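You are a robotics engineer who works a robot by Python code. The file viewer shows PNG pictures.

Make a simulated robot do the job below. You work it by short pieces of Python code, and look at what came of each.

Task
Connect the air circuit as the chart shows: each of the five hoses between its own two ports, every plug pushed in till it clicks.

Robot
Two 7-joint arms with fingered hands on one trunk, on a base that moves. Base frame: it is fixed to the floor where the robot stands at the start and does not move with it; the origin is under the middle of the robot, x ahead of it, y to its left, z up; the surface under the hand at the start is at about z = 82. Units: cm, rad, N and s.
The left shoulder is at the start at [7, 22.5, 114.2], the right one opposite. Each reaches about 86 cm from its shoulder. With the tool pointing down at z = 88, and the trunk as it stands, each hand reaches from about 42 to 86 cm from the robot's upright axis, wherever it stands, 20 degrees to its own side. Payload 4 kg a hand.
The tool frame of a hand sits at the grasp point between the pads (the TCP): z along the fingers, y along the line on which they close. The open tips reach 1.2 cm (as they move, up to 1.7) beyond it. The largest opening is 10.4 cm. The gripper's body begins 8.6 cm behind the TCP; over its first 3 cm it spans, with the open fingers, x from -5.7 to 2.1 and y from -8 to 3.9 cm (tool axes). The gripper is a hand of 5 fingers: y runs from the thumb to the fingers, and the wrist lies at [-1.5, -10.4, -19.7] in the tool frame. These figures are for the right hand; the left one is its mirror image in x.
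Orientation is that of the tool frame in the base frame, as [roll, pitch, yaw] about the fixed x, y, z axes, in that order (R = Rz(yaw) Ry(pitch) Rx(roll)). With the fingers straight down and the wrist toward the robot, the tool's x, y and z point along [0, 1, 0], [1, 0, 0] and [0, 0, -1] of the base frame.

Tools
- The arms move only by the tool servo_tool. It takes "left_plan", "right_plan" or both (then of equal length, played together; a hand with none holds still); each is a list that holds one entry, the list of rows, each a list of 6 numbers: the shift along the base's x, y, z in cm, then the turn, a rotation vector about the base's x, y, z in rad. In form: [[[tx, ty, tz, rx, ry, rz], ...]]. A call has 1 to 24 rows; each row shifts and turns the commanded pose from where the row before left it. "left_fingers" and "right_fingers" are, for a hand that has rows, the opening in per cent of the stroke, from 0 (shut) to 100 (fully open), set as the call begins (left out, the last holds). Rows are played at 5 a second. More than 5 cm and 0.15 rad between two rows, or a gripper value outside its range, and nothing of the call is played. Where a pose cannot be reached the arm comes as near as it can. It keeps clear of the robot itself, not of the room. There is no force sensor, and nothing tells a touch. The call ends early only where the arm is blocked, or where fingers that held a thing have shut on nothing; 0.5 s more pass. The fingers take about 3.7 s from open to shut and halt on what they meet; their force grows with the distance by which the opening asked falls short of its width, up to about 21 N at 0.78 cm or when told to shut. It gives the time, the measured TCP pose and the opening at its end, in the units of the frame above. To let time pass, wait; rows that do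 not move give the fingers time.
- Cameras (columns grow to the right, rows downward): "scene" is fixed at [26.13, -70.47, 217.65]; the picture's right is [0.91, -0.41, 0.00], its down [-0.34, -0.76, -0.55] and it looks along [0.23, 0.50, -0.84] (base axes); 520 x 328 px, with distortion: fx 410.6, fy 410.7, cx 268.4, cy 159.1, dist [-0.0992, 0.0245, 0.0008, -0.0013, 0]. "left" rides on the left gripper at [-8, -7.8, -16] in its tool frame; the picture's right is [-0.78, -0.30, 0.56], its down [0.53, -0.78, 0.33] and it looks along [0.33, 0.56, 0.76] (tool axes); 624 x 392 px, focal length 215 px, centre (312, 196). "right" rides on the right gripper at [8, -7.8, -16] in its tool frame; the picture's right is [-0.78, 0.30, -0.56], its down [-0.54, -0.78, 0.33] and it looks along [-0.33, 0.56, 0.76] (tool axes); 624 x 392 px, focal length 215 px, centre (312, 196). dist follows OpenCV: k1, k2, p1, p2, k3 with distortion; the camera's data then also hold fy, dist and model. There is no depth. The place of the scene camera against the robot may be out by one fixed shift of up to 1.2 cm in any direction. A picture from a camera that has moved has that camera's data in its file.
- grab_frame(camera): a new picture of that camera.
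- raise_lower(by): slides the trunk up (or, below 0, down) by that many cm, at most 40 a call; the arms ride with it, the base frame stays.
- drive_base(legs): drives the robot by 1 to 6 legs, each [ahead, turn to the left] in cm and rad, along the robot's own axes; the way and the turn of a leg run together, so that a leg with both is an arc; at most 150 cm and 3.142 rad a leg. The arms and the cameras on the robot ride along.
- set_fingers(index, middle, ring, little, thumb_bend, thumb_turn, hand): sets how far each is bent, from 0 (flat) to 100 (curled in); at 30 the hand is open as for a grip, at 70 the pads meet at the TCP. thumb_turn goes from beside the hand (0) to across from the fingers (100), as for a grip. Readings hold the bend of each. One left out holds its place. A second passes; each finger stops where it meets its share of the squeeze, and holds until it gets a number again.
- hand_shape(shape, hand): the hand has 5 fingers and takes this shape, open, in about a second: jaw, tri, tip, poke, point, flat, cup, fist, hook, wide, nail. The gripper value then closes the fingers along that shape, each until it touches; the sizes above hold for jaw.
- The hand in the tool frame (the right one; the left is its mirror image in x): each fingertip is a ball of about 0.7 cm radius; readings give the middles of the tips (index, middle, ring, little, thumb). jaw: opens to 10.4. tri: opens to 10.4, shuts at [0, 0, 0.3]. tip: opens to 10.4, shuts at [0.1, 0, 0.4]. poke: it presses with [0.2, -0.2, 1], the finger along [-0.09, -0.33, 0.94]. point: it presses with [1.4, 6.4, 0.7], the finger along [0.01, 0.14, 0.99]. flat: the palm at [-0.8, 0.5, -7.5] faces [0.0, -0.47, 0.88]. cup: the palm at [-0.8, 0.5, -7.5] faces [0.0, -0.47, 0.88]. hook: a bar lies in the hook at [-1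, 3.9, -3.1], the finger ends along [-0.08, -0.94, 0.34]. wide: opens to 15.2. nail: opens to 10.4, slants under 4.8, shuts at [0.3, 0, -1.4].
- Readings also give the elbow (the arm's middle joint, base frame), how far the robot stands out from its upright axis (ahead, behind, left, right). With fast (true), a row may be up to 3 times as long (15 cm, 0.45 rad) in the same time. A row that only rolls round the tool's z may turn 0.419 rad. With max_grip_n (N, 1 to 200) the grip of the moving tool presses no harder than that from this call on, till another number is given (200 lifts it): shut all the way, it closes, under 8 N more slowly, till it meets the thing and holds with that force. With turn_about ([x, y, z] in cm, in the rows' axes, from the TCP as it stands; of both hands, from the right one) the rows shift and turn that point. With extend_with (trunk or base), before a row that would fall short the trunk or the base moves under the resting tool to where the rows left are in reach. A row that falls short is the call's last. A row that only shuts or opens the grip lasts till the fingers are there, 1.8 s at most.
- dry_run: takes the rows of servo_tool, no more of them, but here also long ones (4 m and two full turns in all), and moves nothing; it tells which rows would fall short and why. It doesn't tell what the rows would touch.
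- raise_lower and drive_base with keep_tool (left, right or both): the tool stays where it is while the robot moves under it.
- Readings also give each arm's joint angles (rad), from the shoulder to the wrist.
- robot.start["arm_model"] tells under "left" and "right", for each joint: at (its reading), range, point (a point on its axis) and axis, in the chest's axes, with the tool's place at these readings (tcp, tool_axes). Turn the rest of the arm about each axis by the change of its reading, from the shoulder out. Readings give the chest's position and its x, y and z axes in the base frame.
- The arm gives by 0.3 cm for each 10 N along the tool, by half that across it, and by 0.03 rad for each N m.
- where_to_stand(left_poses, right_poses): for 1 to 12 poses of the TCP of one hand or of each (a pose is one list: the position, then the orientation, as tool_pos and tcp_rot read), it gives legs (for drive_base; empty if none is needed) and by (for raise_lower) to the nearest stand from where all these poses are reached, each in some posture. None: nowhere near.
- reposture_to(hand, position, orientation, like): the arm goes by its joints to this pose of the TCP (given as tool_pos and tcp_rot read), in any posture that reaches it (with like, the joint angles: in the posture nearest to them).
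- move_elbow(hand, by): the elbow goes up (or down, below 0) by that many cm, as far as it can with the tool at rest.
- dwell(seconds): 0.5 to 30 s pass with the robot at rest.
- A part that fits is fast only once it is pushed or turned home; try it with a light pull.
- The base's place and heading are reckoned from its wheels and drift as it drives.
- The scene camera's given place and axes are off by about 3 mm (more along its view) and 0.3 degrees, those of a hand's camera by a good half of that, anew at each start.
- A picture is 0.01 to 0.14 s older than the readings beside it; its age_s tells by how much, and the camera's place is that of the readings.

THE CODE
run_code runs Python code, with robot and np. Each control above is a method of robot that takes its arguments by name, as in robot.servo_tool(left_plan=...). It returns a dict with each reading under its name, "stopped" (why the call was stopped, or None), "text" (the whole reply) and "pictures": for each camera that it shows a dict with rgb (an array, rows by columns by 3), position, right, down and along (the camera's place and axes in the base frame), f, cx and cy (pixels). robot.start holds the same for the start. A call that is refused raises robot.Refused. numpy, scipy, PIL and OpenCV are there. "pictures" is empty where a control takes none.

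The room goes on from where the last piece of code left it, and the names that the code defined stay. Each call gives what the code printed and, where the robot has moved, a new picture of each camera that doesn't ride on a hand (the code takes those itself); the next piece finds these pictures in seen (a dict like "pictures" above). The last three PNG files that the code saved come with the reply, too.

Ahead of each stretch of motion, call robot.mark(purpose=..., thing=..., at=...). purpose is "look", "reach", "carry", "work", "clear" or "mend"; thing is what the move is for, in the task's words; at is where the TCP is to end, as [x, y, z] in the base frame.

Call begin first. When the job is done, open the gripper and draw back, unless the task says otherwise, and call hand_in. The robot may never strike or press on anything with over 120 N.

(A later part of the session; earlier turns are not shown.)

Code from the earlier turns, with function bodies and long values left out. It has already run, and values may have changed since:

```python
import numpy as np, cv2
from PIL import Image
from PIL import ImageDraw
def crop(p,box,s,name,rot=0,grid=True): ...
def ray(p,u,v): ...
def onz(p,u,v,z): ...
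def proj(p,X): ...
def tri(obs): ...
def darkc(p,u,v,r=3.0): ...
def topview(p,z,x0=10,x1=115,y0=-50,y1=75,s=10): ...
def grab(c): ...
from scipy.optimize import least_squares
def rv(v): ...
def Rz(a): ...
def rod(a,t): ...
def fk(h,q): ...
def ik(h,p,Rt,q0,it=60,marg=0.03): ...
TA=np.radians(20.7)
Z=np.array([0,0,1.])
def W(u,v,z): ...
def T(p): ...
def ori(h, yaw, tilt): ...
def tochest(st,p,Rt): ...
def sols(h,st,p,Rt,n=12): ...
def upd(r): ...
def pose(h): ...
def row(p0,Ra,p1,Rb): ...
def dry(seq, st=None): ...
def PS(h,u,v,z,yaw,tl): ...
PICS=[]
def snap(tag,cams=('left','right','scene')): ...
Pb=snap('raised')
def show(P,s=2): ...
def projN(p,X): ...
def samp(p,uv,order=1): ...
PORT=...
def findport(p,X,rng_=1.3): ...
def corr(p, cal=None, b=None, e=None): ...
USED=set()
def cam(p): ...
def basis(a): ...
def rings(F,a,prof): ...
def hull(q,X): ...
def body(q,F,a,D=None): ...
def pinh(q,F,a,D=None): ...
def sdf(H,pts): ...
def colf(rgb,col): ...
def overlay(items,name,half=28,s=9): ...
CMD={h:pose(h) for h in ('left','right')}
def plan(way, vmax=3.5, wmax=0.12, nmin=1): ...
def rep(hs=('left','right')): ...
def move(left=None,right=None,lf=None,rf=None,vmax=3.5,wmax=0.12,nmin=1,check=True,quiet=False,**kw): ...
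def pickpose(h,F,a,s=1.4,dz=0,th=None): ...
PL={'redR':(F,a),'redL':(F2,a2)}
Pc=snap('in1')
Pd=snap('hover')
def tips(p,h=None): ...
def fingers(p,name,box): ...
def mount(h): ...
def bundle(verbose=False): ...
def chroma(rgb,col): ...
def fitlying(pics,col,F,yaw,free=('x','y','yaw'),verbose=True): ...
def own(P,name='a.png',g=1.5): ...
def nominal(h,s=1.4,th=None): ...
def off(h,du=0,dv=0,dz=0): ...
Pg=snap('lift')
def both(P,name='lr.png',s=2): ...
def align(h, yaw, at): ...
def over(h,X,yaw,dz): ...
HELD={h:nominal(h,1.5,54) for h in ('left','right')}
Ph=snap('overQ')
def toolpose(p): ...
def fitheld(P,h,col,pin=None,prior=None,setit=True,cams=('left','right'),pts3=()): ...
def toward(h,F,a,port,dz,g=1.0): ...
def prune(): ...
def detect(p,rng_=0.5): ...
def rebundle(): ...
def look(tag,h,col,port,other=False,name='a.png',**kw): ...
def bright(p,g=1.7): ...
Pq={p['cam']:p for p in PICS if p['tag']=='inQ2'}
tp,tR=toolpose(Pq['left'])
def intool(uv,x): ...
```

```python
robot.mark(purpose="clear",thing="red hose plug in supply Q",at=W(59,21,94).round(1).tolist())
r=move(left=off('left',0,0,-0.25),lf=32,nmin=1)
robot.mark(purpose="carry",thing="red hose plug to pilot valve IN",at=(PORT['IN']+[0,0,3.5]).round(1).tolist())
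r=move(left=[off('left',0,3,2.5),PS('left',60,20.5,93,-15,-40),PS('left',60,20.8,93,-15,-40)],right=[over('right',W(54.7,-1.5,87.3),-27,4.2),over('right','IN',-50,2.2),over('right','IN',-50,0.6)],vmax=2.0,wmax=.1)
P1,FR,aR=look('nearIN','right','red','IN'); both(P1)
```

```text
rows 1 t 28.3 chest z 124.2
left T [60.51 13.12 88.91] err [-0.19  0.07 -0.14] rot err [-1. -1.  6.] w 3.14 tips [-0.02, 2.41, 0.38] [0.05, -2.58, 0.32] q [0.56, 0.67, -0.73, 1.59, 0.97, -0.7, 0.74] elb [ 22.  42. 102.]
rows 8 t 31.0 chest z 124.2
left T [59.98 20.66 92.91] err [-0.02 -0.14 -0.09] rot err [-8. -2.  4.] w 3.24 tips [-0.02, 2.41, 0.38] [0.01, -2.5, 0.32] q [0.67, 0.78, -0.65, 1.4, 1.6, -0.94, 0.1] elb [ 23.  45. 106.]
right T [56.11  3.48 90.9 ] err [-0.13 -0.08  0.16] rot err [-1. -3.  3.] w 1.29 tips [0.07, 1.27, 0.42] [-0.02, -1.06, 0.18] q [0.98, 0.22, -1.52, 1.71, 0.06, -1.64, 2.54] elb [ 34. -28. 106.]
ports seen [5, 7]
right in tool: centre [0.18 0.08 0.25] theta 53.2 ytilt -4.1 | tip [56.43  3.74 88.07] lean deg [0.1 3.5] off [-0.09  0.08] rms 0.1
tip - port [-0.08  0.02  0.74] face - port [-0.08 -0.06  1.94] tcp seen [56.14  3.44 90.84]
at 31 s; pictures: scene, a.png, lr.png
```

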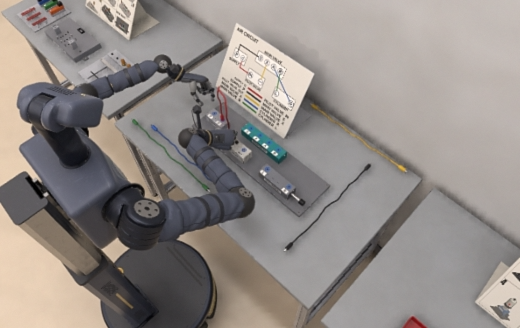

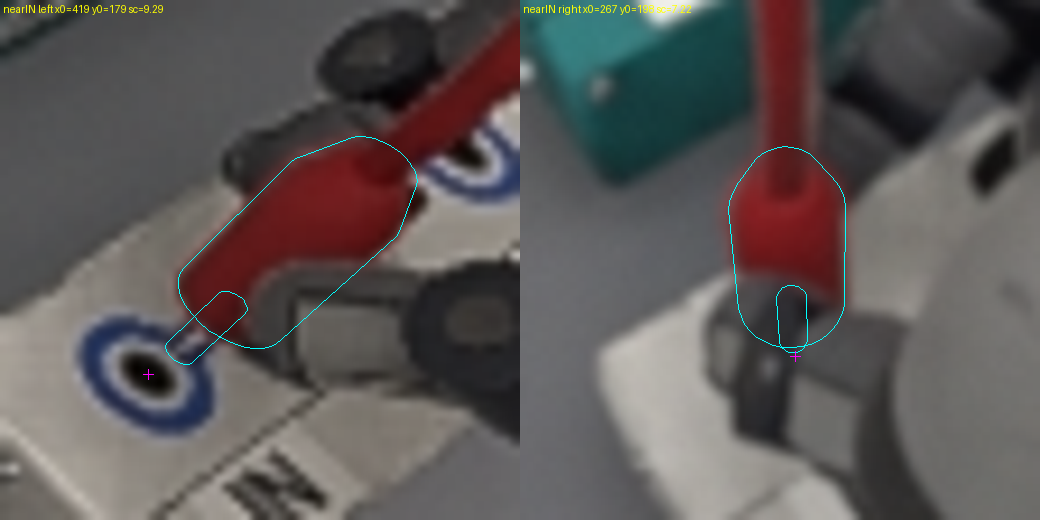

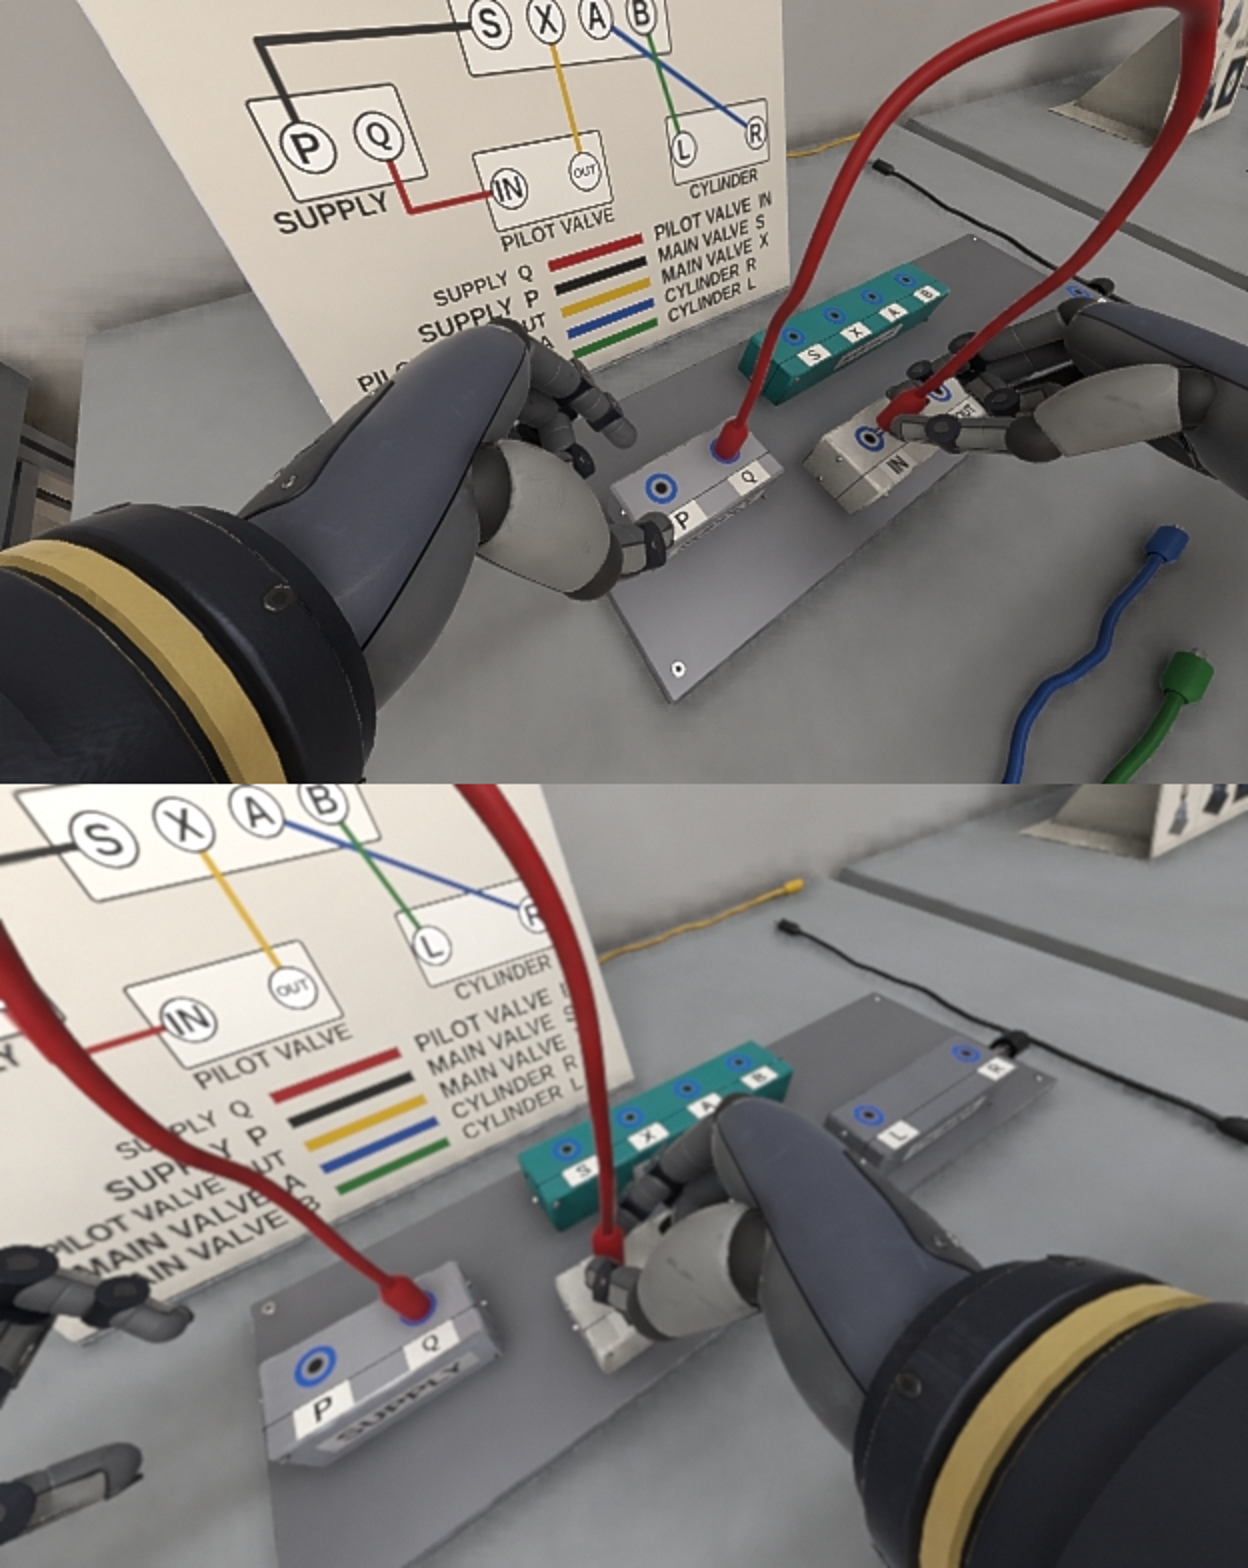

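```python
overlay([(P1[c],PORT['Q'],-Z,[PORT['Q']+3*Z]) for c in ('left','right')],'q.png')
USED.add('IN')
robot.mark(purpose="work",thing="red hose plug into pilot valve IN",at=(PORT['IN']+[0,0,1.5]).round(1).tolist())
r=move(right=[toward('right',FR,aR,'IN',0.15,g=.6),toward('right',FR,aR,'IN',-1.1,g=.6)],vmax=0.4)
P1,FR,aR=look('inIN','right','red','IN')
```

```text
rows 6 t 32.7 chest z 124.13
right T [56.27  3.64 89.27] err [-0.06  0.01  0.36] rot err [ 2. -8.  1.] w 1.25 tips [-0.01, 1.28, 0.41] [0.15, -1.06, 0.27] q [0.97, 0.2, -1.55, 1.66, 0.05, -1.63, 2.55] elb [ 34. -27. 106.]
ports seen [6, 7]
right in tool: centre [0.29 0.13 0.15] theta 52.1 ytilt -5.7 | tip [56.48  3.77 86.73] lean deg [-1.5  2.3] off [0.03 0.24] rms 0.1
tip - port [-0.01  0.06 -0.62] face - port [0.02 0.01 0.57] tcp seen [56.23  3.56 89.36]
at 33 s; pictures: scene, q.png, a.png
```

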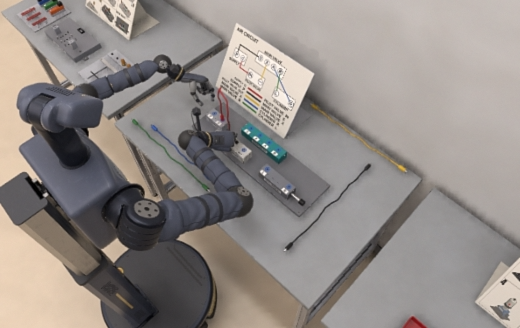

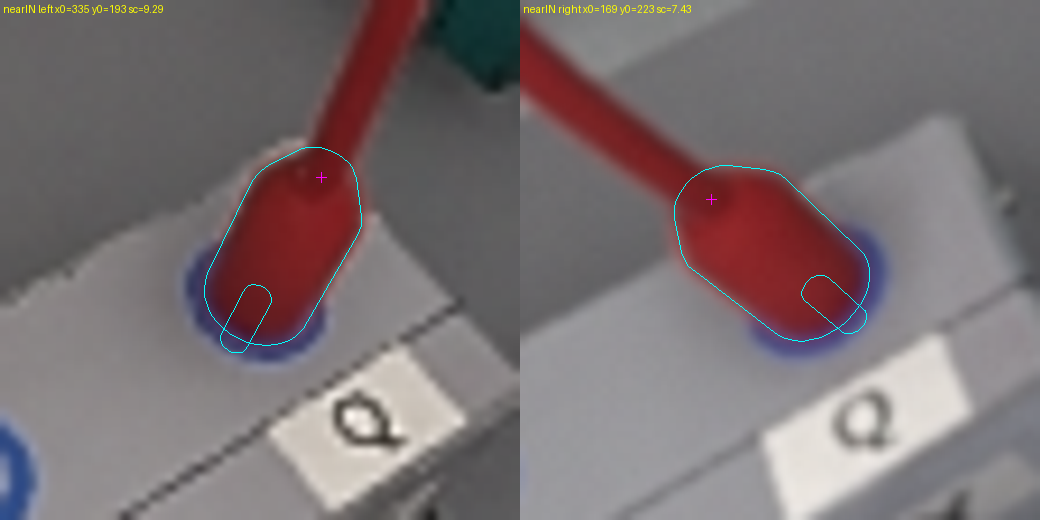

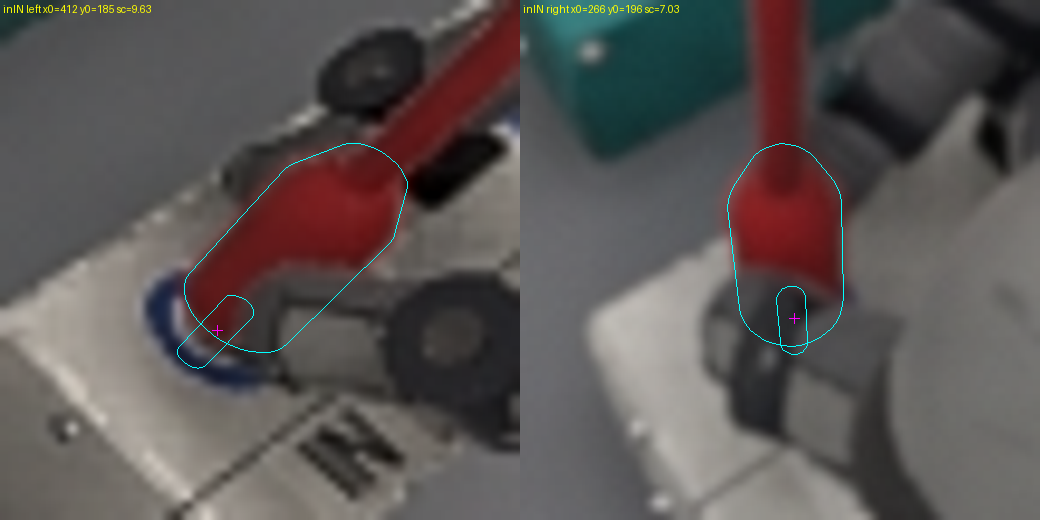

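```python
r=move(right=off('right',0,0,-1.1),vmax=0.4)
P1,FR,aR=look('inIN2','right','red','IN')
crop(bright(P1['left']),(410,150,560,260),8,'b.png')
```

```text
rows 4 t 33.8 chest z 124.09
right T [56.14  3.61 88.72] err [-0.19 -0.03  0.91] rot err [  6. -15.   0.] w 1.2 tips [0.27, 1.34, 0.36] [0.2, -1.03, 0.26] q [0.96, 0.2, -1.55, 1.65, 0.03, -1.61, 2.55] elb [ 34. -27. 105.]
ports seen [6, 7]
right in tool: centre [0.44 0.16 0.05] theta 51.5 ytilt -3.6 | tip [56.51  3.69 86.24] lean deg [-0.3  0.5] off [0.2  0.36] rms 0.11
tip - port [ 0.04 -0.02 -1.12] face - port [ 0.04 -0.03  0.08] tcp seen [56.15  3.54 88.69]
at 34 s; pictures: scene, a.png, b.png
```

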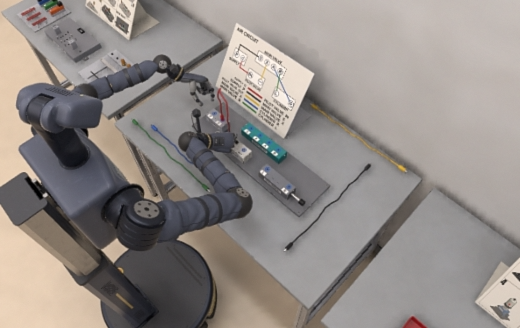

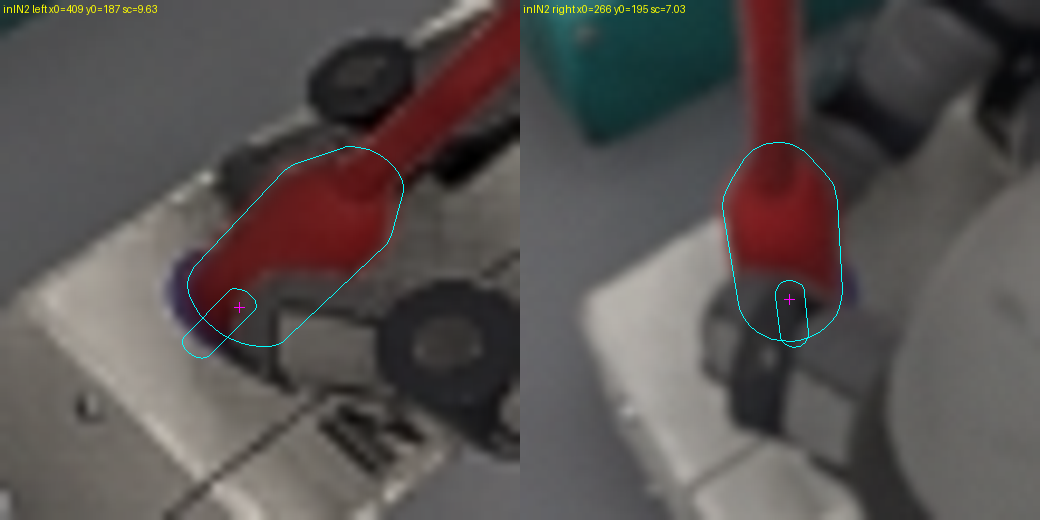

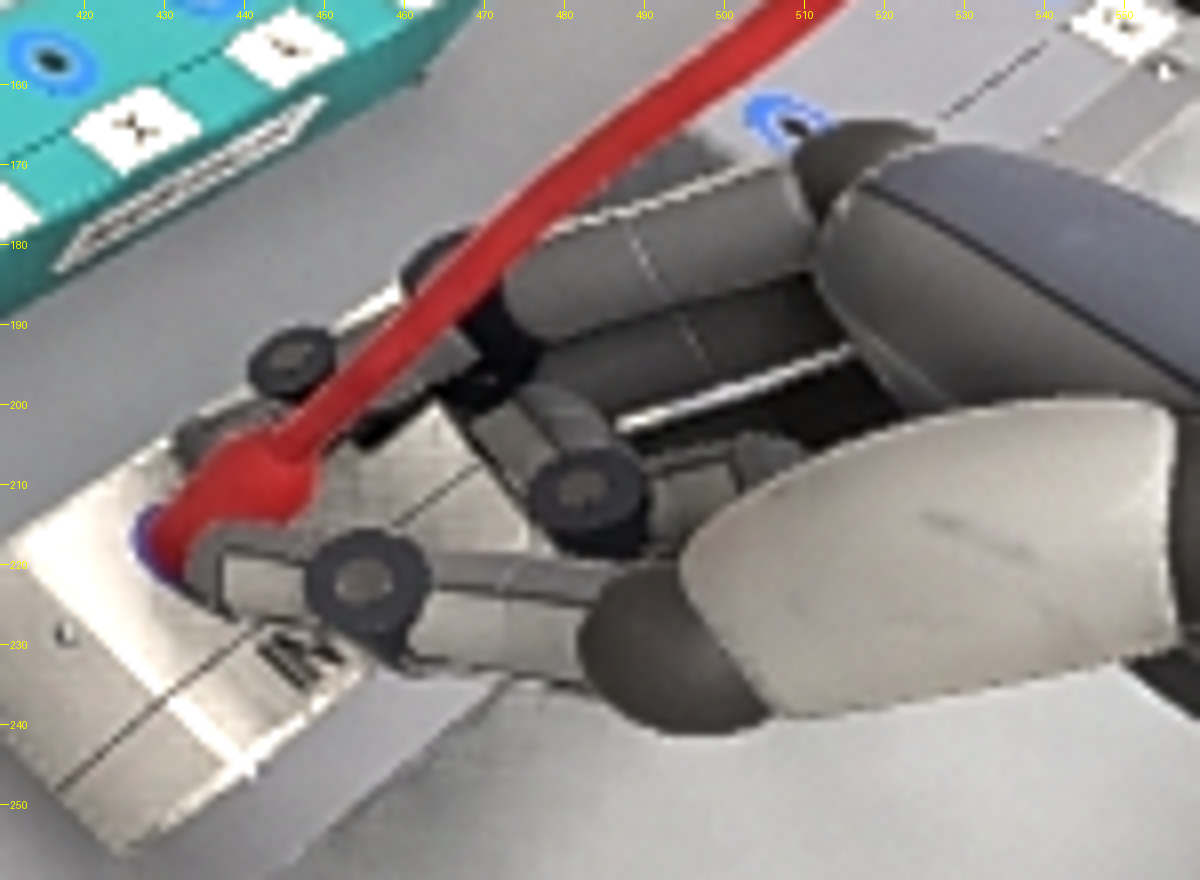

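```python
r=move(right=off('right',0,0,1.7),vmax=0.5)
P1,FR,aR=look('pullIN','right','red','IN')
```

```text
rows 5 t 35.3 chest z 124.13
right T [56.34  3.61 89.19] err [ 0.02 -0.03 -0.32] rot err [3. 3. 4.] w 1.11 tips [0.07, 1.33, 0.38] [-0.17, -1.1, 0.3] q [0.96, 0.19, -1.54, 1.66, 0.05, -1.63, 2.53] elb [ 34. -27. 105.]
ports seen [5, 7]
right in tool: centre [0.12 0.07 0.23] theta 52.3 ytilt -3.0 | tip [56.5   3.81 86.44] lean deg [-0.1  0.2] off [0.29 0.26] rms 0.08
tip - port [-0.    0.1  -0.91] face - port [-0.    0.09  0.29] tcp seen [56.27  3.7  89.24]
at 35 s; pictures: scene, a.png
```

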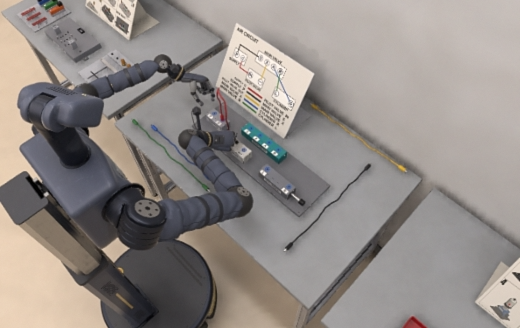

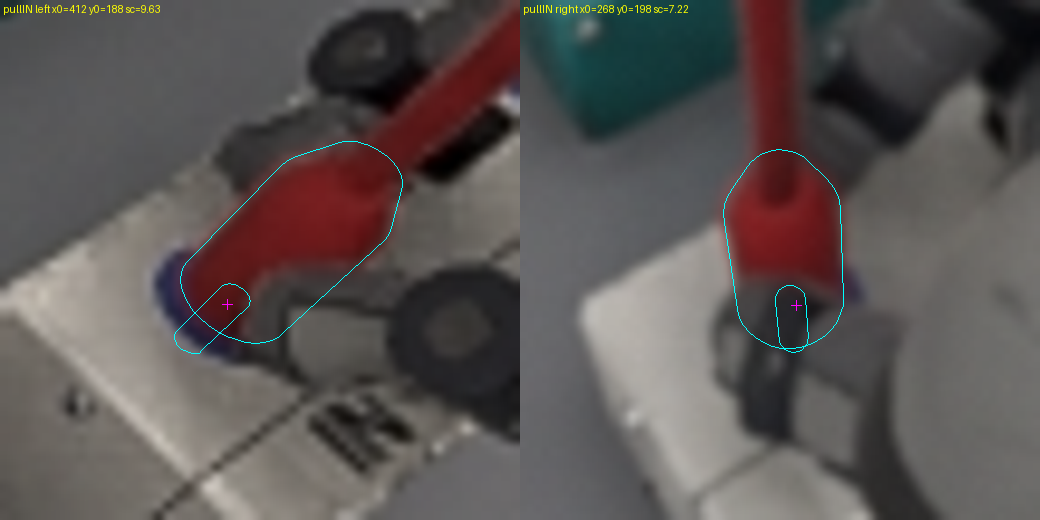

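```python
def getp(tag,c): return [p for p in PICS if p['tag']==tag and p['cam']==c][-1]
def cmp(tags,c,port,name='a.png'):
    q=cam(getp(tags[-1],c)); ce=projN(q,PORT[port]+1.5*Z); d=(PORT[port]-q['position'])@q['along']; hf=int(2.6*215/d); x0,y0=int(ce[0])-hf,int(ce[1])-hf; sc=520/(2*hf)
    out=Image.new('RGB',(520*len(tags),520))
    for i,t in enumerate(tags):
        im=Image.fromarray(bright(getp(t,c))['rgb']).crop((x0,y0,x0+2*hf,y0+2*hf)).resize((520,520),Image.BICUBIC); dr=ImageDraw.Draw(im)
        H=body(q,PORT[port],-Z); dr.line([tuple(v) for v in (np.vstack([H,H[:1]])-[x0,y0]+.5)*sc],fill=(0,255,255))
        for zz in (3,3.5):
            u,v=(projN(q,PORT[port]+zz*Z)-[x0,y0]+.5)*sc; dr.ellipse([u-2,v-2,u+2,v+2],fill=(255,255,0))
        dr.text((3,3),t,fill=(255,255,0)); out.paste(im,(520*i,0))
    out.save(name)
cmp(['inIN','inIN2','pullIN'],'left','IN'); cmp(['inQ3','inQ4','pullQ'],'right','Q','b.png')
```

```text
at 35 s; pictures: a.png, b.png
```

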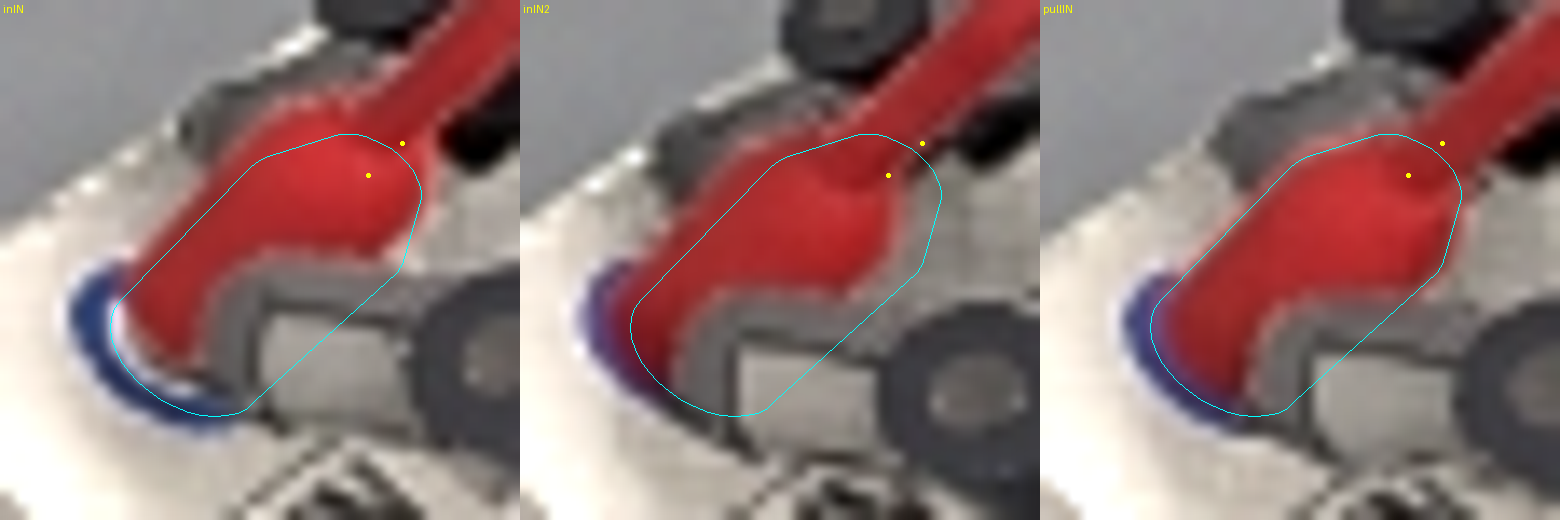

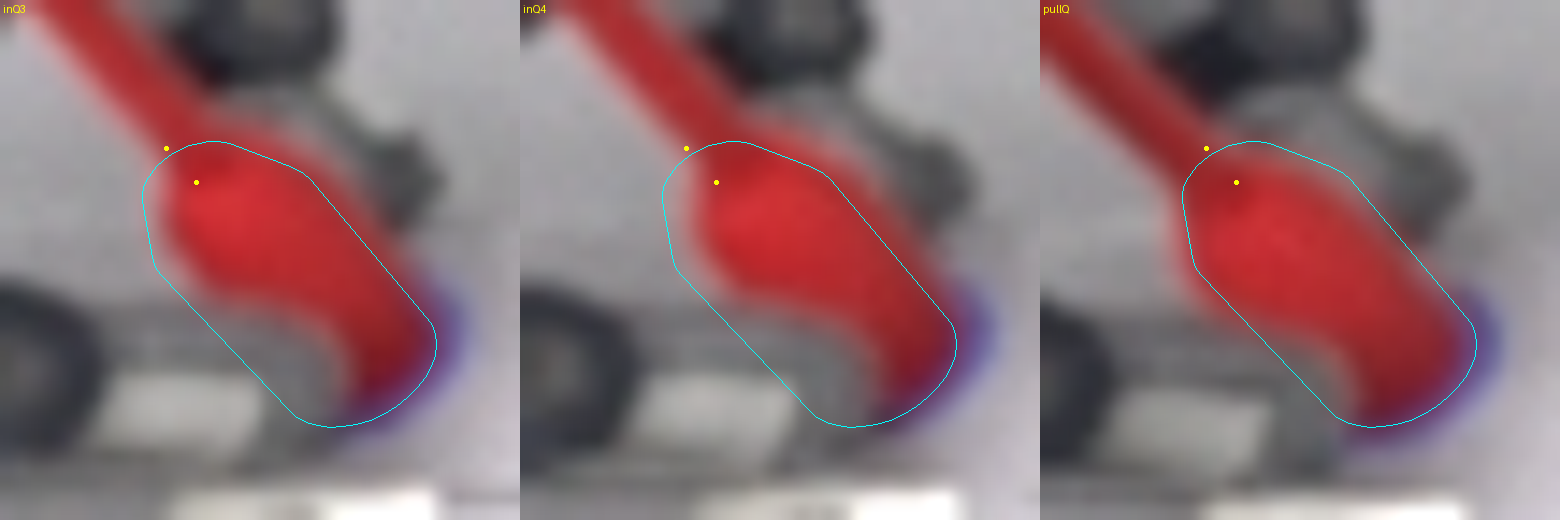

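```python
def chain(pts):
    out=[]
    for (a,ra),(b,rb) in zip(pts[:-1],pts[1:]):
        a,b=np.array(a,float),np.array(b,float); n=max(2,int(np.linalg.norm(b-a)/0.8))
        for t in np.linspace(0,1,n): out.append(np.r_[a+(b-a)*t,ra+(rb-ra)*t])
    return out
HM=np.array(chain([((0,1.9,.35),.75),((.1,2.4,-1.1),.9),((.3,3,-3.4),1),((.9,2.9,-8.1),1.3),((.5,-4.5,-12),1.6)])+chain([((-.9,-.2,-5.8),.75),((-1,-.6,-4),.9),((-1.05,1.7,-3),1),((-1.1,3,-8),1.3),((-1.5,-4.5,-12),1.6)])
 +chain([((-2.5,-.55,-6.6),.75),((-2.6,-.9,-4.7),.9),((-2.8,1.4,-3.7),1),((-3,2.8,-8.4),1.3),((-3,-4.5,-12),1.6)])+chain([((-3.7,-.65,-7.1),.75),((-3.9,-1,-5.4),.9),((-4.3,1,-4.8),.9),((-4.6,2.3,-8.8),1.2),((-4.2,-4.5,-12),1.6)])
 +chain([((0,-1.9,.25),.8),((0,-2.8,-1.8),1),((0,-3.6,-5.1),1.3),((0,-3.5,-10.5),1.8)])+chain([((-1.5,-5.8,-13.5),3.3),((-1.5,-10.4,-19.7),4)])+chain([((1.5,-7,-15),.7),((8,-8.5,-17),.7)])+[np.array([8.3,-8.4,-16.8,2.1])])
def handpts(h,p,Rm):
    X=HM[:,:3]*([-1,1,1] if h=='left' else 1); return np.c_[p+X@Rm.T,HM[:,3]]
def arch(A,B,Lh=42):
    A=A+3*Z;B=B+3*Z; d=B-A; sp=np.linalg.norm(d[:2]); e=np.r_[d[:2]/sp,0]; n=28; ds=Lh/n
    f=lambda th:np.r_[np.diff(np.r_[np.pi/2,th,-np.pi/2]),3*(ds*np.cos(th).sum()-sp),3*(ds*np.sin(th).sum()-d[2])]
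    th=least_squares(f,np.linspace(np.pi/2,-np.pi/2,n)).x
    return A+np.outer(np.r_[0,np.cumsum(np.cos(th))]*ds,e)+np.outer(np.r_[0,np.cumsum(np.sin(th))]*ds,Z)
HO=dict(red=('Q','IN'),black=('P','S'),yellow=('X','OUT'),blue=('A','R'),green=('B','L'))
AR={k:arch(PORT[a],PORT[b]) for k,(a,b) in HO.items()}
def dist(A,B): return (np.linalg.norm(A[:,None,:3]-B[None,:,:3],axis=2)-A[:,None,3]-B[None,:,3]).min()
def clear(h,p,Rm,done):
    Hh=handpts(h,p,Rm); hard=[np.r_[W(56.55,-.3,z),.6] for z in (87.8,88.6)]+[np.r_[PORT[k]+z*Z,.73] for c in done for k in HO[c] for z in (.7,1.5,2.3)]
    soft=np.concatenate([np.c_[AR[c],np.full(len(AR[c]),.3)] for c in done])
    Tt=Hh[:,:3]@Rz(TA); dch=((74+(Tt[:,2]-82)*.59-Tt[:,0])*.861); dv=np.maximum(-9-Tt[:,1],0); dch=np.hypot(np.maximum(dch,0),dv)-Hh[:,3]
    return round(min(dist(Hh,np.array(hard)),dch.min()),1),round(dist(Hh,soft),1)
def table(order):
    done=['red']
    for c in order:
        for k in HO[c]:
            for h in ('left','right'):
                s=1 if h=='right' else -1; HELD_=dict(HELD); HELD[h]=nominal(h)
                print(c,k,h,' '.join('%d:%.1f/%.1f'%((y*s,)+clear(h,*over(h,k,y*s,-1.4),done)) for y in (-90,-70,-50,-30,-10,10,30,50))); HELD.update(HELD_)
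        done.append(c)
table(['blue','green','black','yellow']); print(); table(['black','yellow','blue','green'])
```

```text
blue A left 90:5.4/7.7 70:3.4/5.3 50:3.5/4.2 30:4.2/1.5 10:4.5/-3.2 -10:6.2/-0.0 -30:5.3/1.3 -50:3.6/5.8
blue A right -90:5.7/-0.5 -70:7.0/4.3 -50:7.9/6.6 -30:8.1/9.6 -10:7.9/12.8 10:7.8/13.8 30:7.3/14.5 50:5.0/14.3
blue R left 90:23.1/26.2 70:21.5/24.4 50:18.9/22.1 30:16.9/20.2 10:16.3/17.5 -10:14.9/12.0 -30:13.0/8.8 -50:13.7/10.1
blue R right -90:21.3/19.5 -70:23.8/23.0 -50:24.6/26.2 -30:25.0/29.4 -10:24.4/30.1 10:23.9/30.2 30:23.5/29.6 50:23.2/28.9
green B left 90:1.1/-0.3 70:0.8/-0.0 50:0.5/-0.7 30:-0.6/-1.2 10:-1.1/-0.7 -10:-0.5/-1.9 -30:0.6/-0.7 -50:0.1/-0.9
green B right -90:0.9/1.3 -70:1.8/2.3 -50:2.2/3.0 -30:2.9/3.2 -10:3.5/-1.4 10:3.6/-1.5 30:2.9/-0.3 50:2.3/2.5
green L left 90:6.5/5.3 70:7.4/7.6 50:8.1/8.6 30:6.7/7.5 10:6.1/5.7 -10:4.1/3.4 -30:2.1/-1.8 -50:2.4/0.4
green L right -90:6.8/7.0 -70:6.0/5.7 -50:4.7/3.8 -30:2.5/1.5 -10:1.2/-0.3 10:2.2/-1.1 30:3.5/-2.0 50:4.7/-0.1
black P left 90:1.0/0.6 70:1.8/2.4 50:2.3/3.1 30:2.9/3.7 10:3.6/4.3 -10:3.5/4.3 -30:2.9/3.6 -50:2.3/3.1
black P right -90:1.1/1.6 -70:0.8/0.5 -50:0.6/-0.4 -30:-0.5/-1.1 -10:-1.2/-0.6 10:-0.5/-1.8 30:0.4/-1.0 50:0.1/-1.5
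black S left 90:0.4/-0.9 70:1.4/-1.2 50:2.2/-1.8 30:2.4/-0.1 10:2.9/-1.5 -10:4.0/-3.2 -30:5.5/-0.7 -50:3.8/1.6
black S right -90:1.1/-1.3 -70:1.7/-1.8 -50:2.9/-1.5 -30:2.0/0.6 -10:0.6/-0.9 10:1.7/-1.1 30:2.8/-2.7 50:3.8/-1.5
yellow X left 90:1.0/0.7 70:0.8/0.4 50:0.5/-0.6 30:-0.6/-2.9 10:-1.0/-1.0 -10:-0.5/-1.1 -30:0.6/-1.4 -50:0.1/-1.1
yellow X right -90:0.9/-2.9 -70:0.8/0.3 -50:0.6/-0.4 -30:-0.5/-1.1 -10:-1.2/-1.6 10:-0.5/-1.2 30:0.4/-1.3 50:0.1/-1.2
yellow OUT left 90:0.6/4.0 70:0.3/2.5 50:0.7/0.8 30:0.2/-0.8 10:-0.7/-1.1 -10:-0.1/-1.4 -30:1.1/-1.3 -50:0.4/-3.3
yellow OUT right -90:0.7/2.6 -70:0.9/4.9 -50:1.4/5.2 -30:2.1/2.7 -10:2.2/1.3 10:2.7/-0.1 30:2.1/-3.2 50:0.8/-2.1

black P left 90:1.0/0.6 70:1.8/2.4 50:2.3/3.1 30:2.9/3.7 10:3.6/4.3 -10:3.5/4.3 -30:2.9/3.6 -50:2.3/3.1
black P right -90:1.1/1.6 -70:0.8/0.5 -50:0.6/-0.4 -30:-0.5/-1.1 -10:-1.2/-0.6 10:-0.5/-1.8 30:0.4/-1.0 50:0.1/-1.5
black S left 90:0.4/-0.9 70:1.4/-1.2 50:2.2/-1.8 30:2.4/-0.1 10:2.9/-1.5 -10:4.0/-3.2 -30:5.5/-0.7 -50:3.8/1.6
black S right -90:1.1/-1.3 -70:1.7/-1.8 -50:2.9/-1.5 -30:4.1/0.6 -10:4.6/3.4 10:5.3/6.3 30:5.5/7.5 50:3.8/8.1
yellow X left 90:1.1/1.6 70:0.8/0.4 50:0.5/-0.6 30:-0.6/-2.9 10:-1.0/-1.0 -10:-0.5/-1.1 -30:0.6/-1.4 -50:0.1/-1.1
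yellow X right -90:0.9/-2.9 -70:1.8/0.3 -50:2.2/2.0 -30:2.9/3.6 -10:3.5/4.2 10:3.6/4.3 30:2.9/3.7 50:2.3/3.1
yellow OUT left 90:0.6/4.0 70:0.3/2.5 50:0.7/0.8 30:0.2/-0.8 10:-0.7/-1.1 -10:-0.1/-1.4 -30:1.1/-1.3 -50:0.4/-3.3
yellow OUT right -90:0.7/2.6 -70:0.9/4.9 -50:1.4/5.8 -30:2.1/6.4 -10:2.7/7.0 10:2.8/7.1 30:2.1/6.4 50:1.5/5.8
blue A left 90:1.1/0.7 70:0.8/-0.8 50:0.5/-1.3 30:-0.6/-1.9 10:-1.1/-3.2 -10:-0.5/-1.3 -30:0.6/-2.1 -50:0.1/-1.0
blue A right -90:0.9/-1.9 -70:1.8/-1.4 -50:2.2/-1.1 -30:2.9/2.0 -10:3.5/4.2 10:3.6/4.3 30:2.9/3.7 50:2.3/3.1
blue R left 90:18.9/19.2 70:17.4/17.2 50:14.9/14.9 30:12.7/12.8 10:12.1/11.3 -10:10.8/5.6 -30:9.7/1.7 -50:10.6/3.9
blue R right -90:17.7/13.3 -70:19.6/16.0 -50:20.5/19.2 -30:21.1/21.5 -10:21.7/22.2 10:21.7/22.2 30:21.1/21.6 50:20.6/21.1
green B left 90:1.1/-0.3 70:0.8/-0.0 50:0.5/-0.7 30:-0.6/-1.2 10:-1.1/-2.5 -10:-0.5/-1.9 -30:0.6/-3.1 -50:0.1/-1.9
green B right -90:0.9/-2.3 -70:1.8/0.8 -50:2.2/3.0 -30:2.9/3.2 -10:3.5/-1.4 10:3.6/-1.5 30:2.9/-0.3 50:2.3/2.5
green L left 90:6.5/5.3 70:7.4/6.8 50:5.6/4.8 30:3.1/2.4 10:2.2/1.1 -10:2.8/-0.7 -30:2.1/-2.5 -50:2.4/0.4
green L right -90:6.8/3.8 -70:6.0/5.7 -50:4.7/3.8 -30:2.5/1.5 -10:1.2/-0.3 10:2.2/-1.1 30:3.5/-2.0 50:4.7/-0.1
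at 35 s; pictures: none, as the robot has not moved
```

```python
for nm,h,yw in [('blueL','left',90),('greenL','left',90),('blueR','right',-90),('greenR','right',-90)]:
    F,a,_=fitlying([Pb[h],Pc[h],Pg[h]]+([Pd[h]] if nm!='greenR' else []),nm[:-1],PL[nm][0],np.radians(yw),free=('x','y','z','yaw','r')); F[2]=82.8; PL[nm]=(F,a)
def back(h,t,z):
    d=-CMD[h][1][:,2].copy(); d[2]=0; d/=np.linalg.norm(d); return (CMD[h][0]+t*d+z*Z,CMD[h][1])
robot.mark(purpose="clear",thing="red hose plug in pilot valve IN",at=back('right',4,3)[0].round(1).tolist())
r=move(right=off('right',0,0,-0.2),rf=29,quiet=True)
robot.mark(purpose="reach",thing="blue hose plugs",at=pickpose('right',*PL['blueR'])[0].round(1).tolist())
r=move(left=[PS('left',57,23.5,93.5,-12,-32),PS('left',46,30,93,-3,10),pickpose('left',*PL['blueL'],s=1.5,dz=2.5)],right=[back('right',3.5,3),PS('right',44,-9,93,-15,10),pickpose('right',*PL['blueR'],s=1.5,dz=2.5)],lf=32,rf=32)
P2=snap('hoverBlue'); both(P2)
overlay([(P2['left'],*PL['blueL']),(P2['right'],*PL['blueR']),(P2['right'],PORT['IN'],-Z)],'a.png')
```

```text
blue face [39.75 34.11 82.59] yaw 91.0 el 0.0 {'r': np.float64(0.74)} rms 0.097
green face [35.84 42.61 82.69] yaw 90.7 el 0.0 {'r': np.float64(0.72)} rms 0.097
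blue face [ 40.46 -13.89  82.9 ] yaw -89.3 el 0.0 {'r': np.float64(0.71)} rms 0.076
green face [36.57 -5.37 82.89] yaw -89.2 el 0.0 {'r': np.float64(0.71)} rms 0.084
rows 17 t 41.3 chest z 124.05
left T [39.95 32.24 85.52] err [ 0.17 -0.1  -0.  ] rot err [-3.  3.  0.] w 3.24 tips [-0.02, 2.41, 0.38] [0.01, -2.5, 0.32] q [0.46, 0.87, -1.25, 2.16, -0.25, -1.91, 0.8] elb [ 18.  46. 104.]
right T [ 40.32 -12.14  85.63] err [-0.11 -0.01  0.11] rot err [-2.  2. -5.] w 3.17 tips [-0.02, 2.45, 0.39] [0.04, -2.52, 0.27] q [1.36, 0.05, -2.22, 1.86, 0.79, -2.01, 1.7] elb [ 39. -23. 116.]
at 41 s; pictures: scene, lr.png, a.png
```

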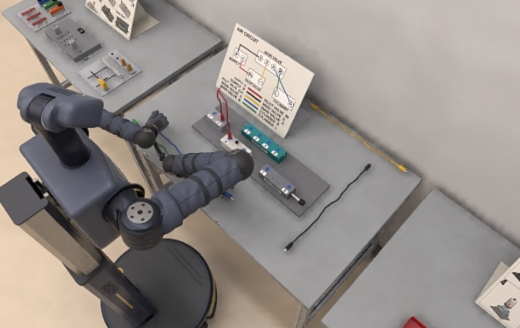

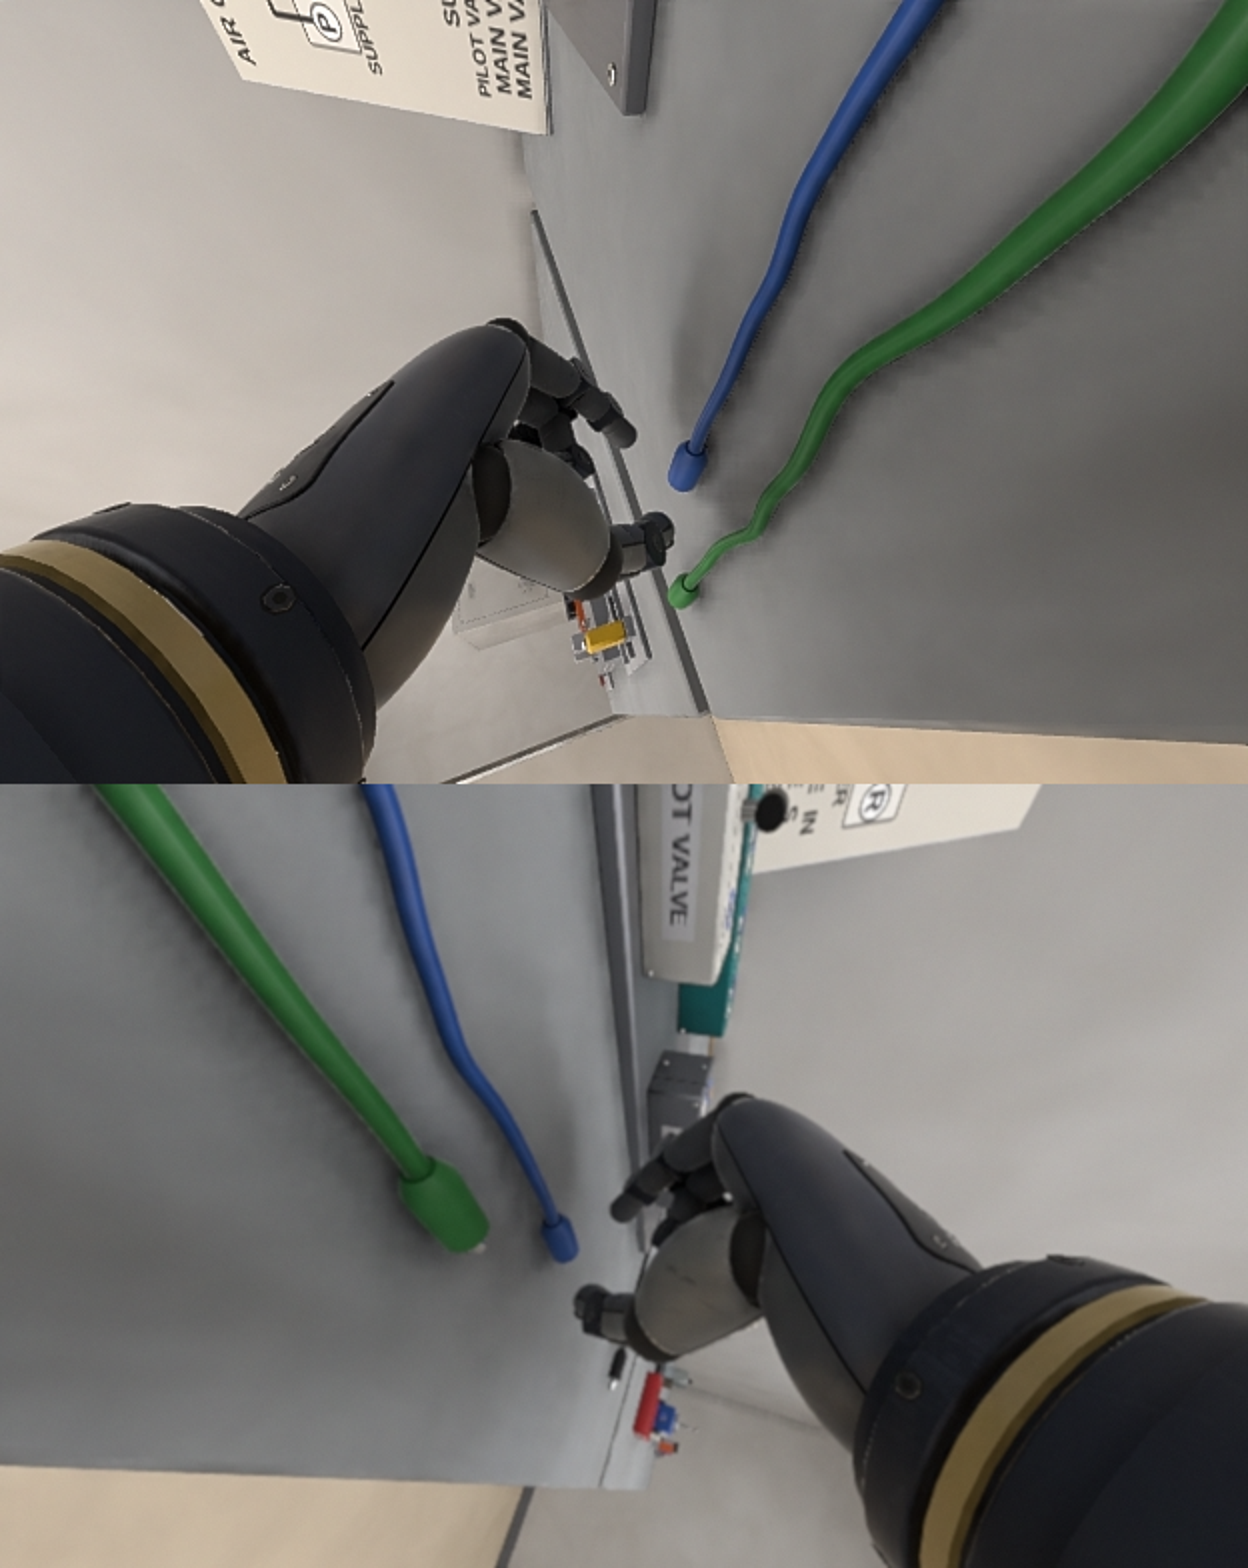

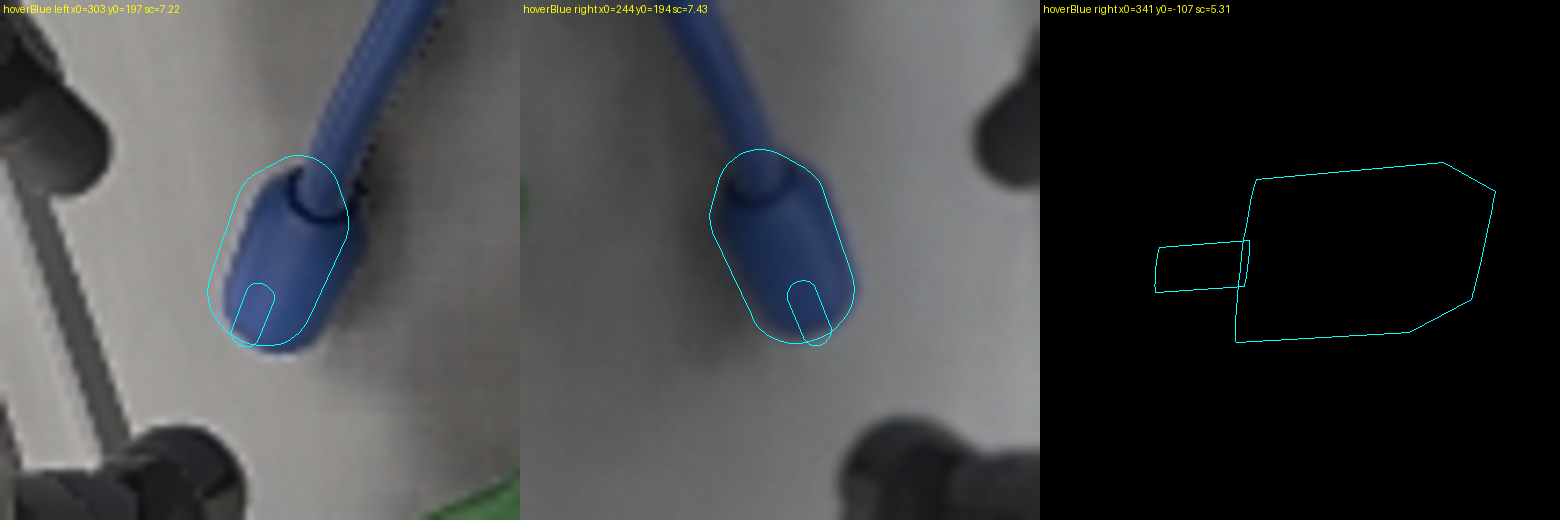

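```python
HELD={h:nominal(h,1.5) for h in ('left','right')}
def sh(ps,du=0,dv=0,dz=0): return (ps[0]+W(du,dv,dz),ps[1])
r=move(left=sh(pickpose('left',*PL['blueL'],s=1.5,dz=-0.1),-0.12),right=pickpose('right',*PL['blueR'],s=1.5,dz=-0.1),lf=26,rf=26,vmax=1.2)
r=move(left=off('left'),right=off('right'),lf=0,rf=0,nmin=4)
P2=snap('shutBlue'); own(P2)
print(dry({'left':[PS('left',39.8,32,85,1,50),PS('left',42,22,93,0,12),PS('left',46,3,94,25,-30),over('left',W(54,-7,87.3),45,5),over('left','A',45,2),over('left','A',45,-2.2)],
'right':[PS('right',40.4,-12,85,1,50),PS('right',42,-16,93,0,12),PS('right',47,-23,94,5,-30),over('right',W(53,-27,87.3),20,4),over('right','R',25,2),over('right','R',25,-2.2)]}))
```

```text
rows 4 t 42.6 chest z 124.16
left T [39.53 32.38 83.08] err [-0.13  0.03  0.16] rot err [-3.  1. -0.] w 2.87 tips [0.01, 1.95, 0.34] [0.08, -2.06, 0.23] q [0.43, 0.84, -1.26, 2.09, -0.28, -1.86, 0.84] elb [ 18.  46. 103.]
right T [ 40.37 -12.22  83.03] err [-0.07 -0.09  0.11] rot err [-2.  0. -4.] w 2.8 tips [0.04, 1.91, 0.46] [0.0, -2.21, 0.32] q [1.31, 0.03, -2.25, 1.79, 0.75, -1.98, 1.7] elb [ 39. -22. 114.]
rows 4 t 44.9 chest z 124.15
left T [39.65 32.22 83.1 ] err [-0.01 -0.12  0.18] rot err [ 0. -5. -0.] w 0.64 tips [-0.06, 1.18, 0.48] [0.04, -1.1, 0.31] q [0.43, 0.85, -1.26, 2.09, -0.29, -1.86, 0.84] elb [ 17.  46. 103.]
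right T [ 40.34 -12.1   83.06] err [-0.1   0.03  0.14] rot err [-4. -1. -3.] w 0.68 tips [0.07, 1.17, 0.41] [0.01, -1.15, 0.32] q [1.31, 0.04, -2.25, 1.79, 0.75, -1.98, 1.7] elb [ 38. -22. 114.]
every row is in reach
left fingertips at the last pose, as now bent (base frame): [[65.4, 16.4, 87.6], [60.6, 16.9, 91.7], [58.8, 17.4, 91.2], [57.7, 17.8, 90.9], [64.3, 14.4, 87.7]]
right fingertips at the last pose, as now bent (base frame): [[63.8, -5.0, 87.8], [66.1, -9.3, 91.9], [67.2, -10.7, 91.3], [68.0, -11.5, 90.9], [62.3, -6.7, 87.8]]
at 45 s; pictures: scene, a.png
```

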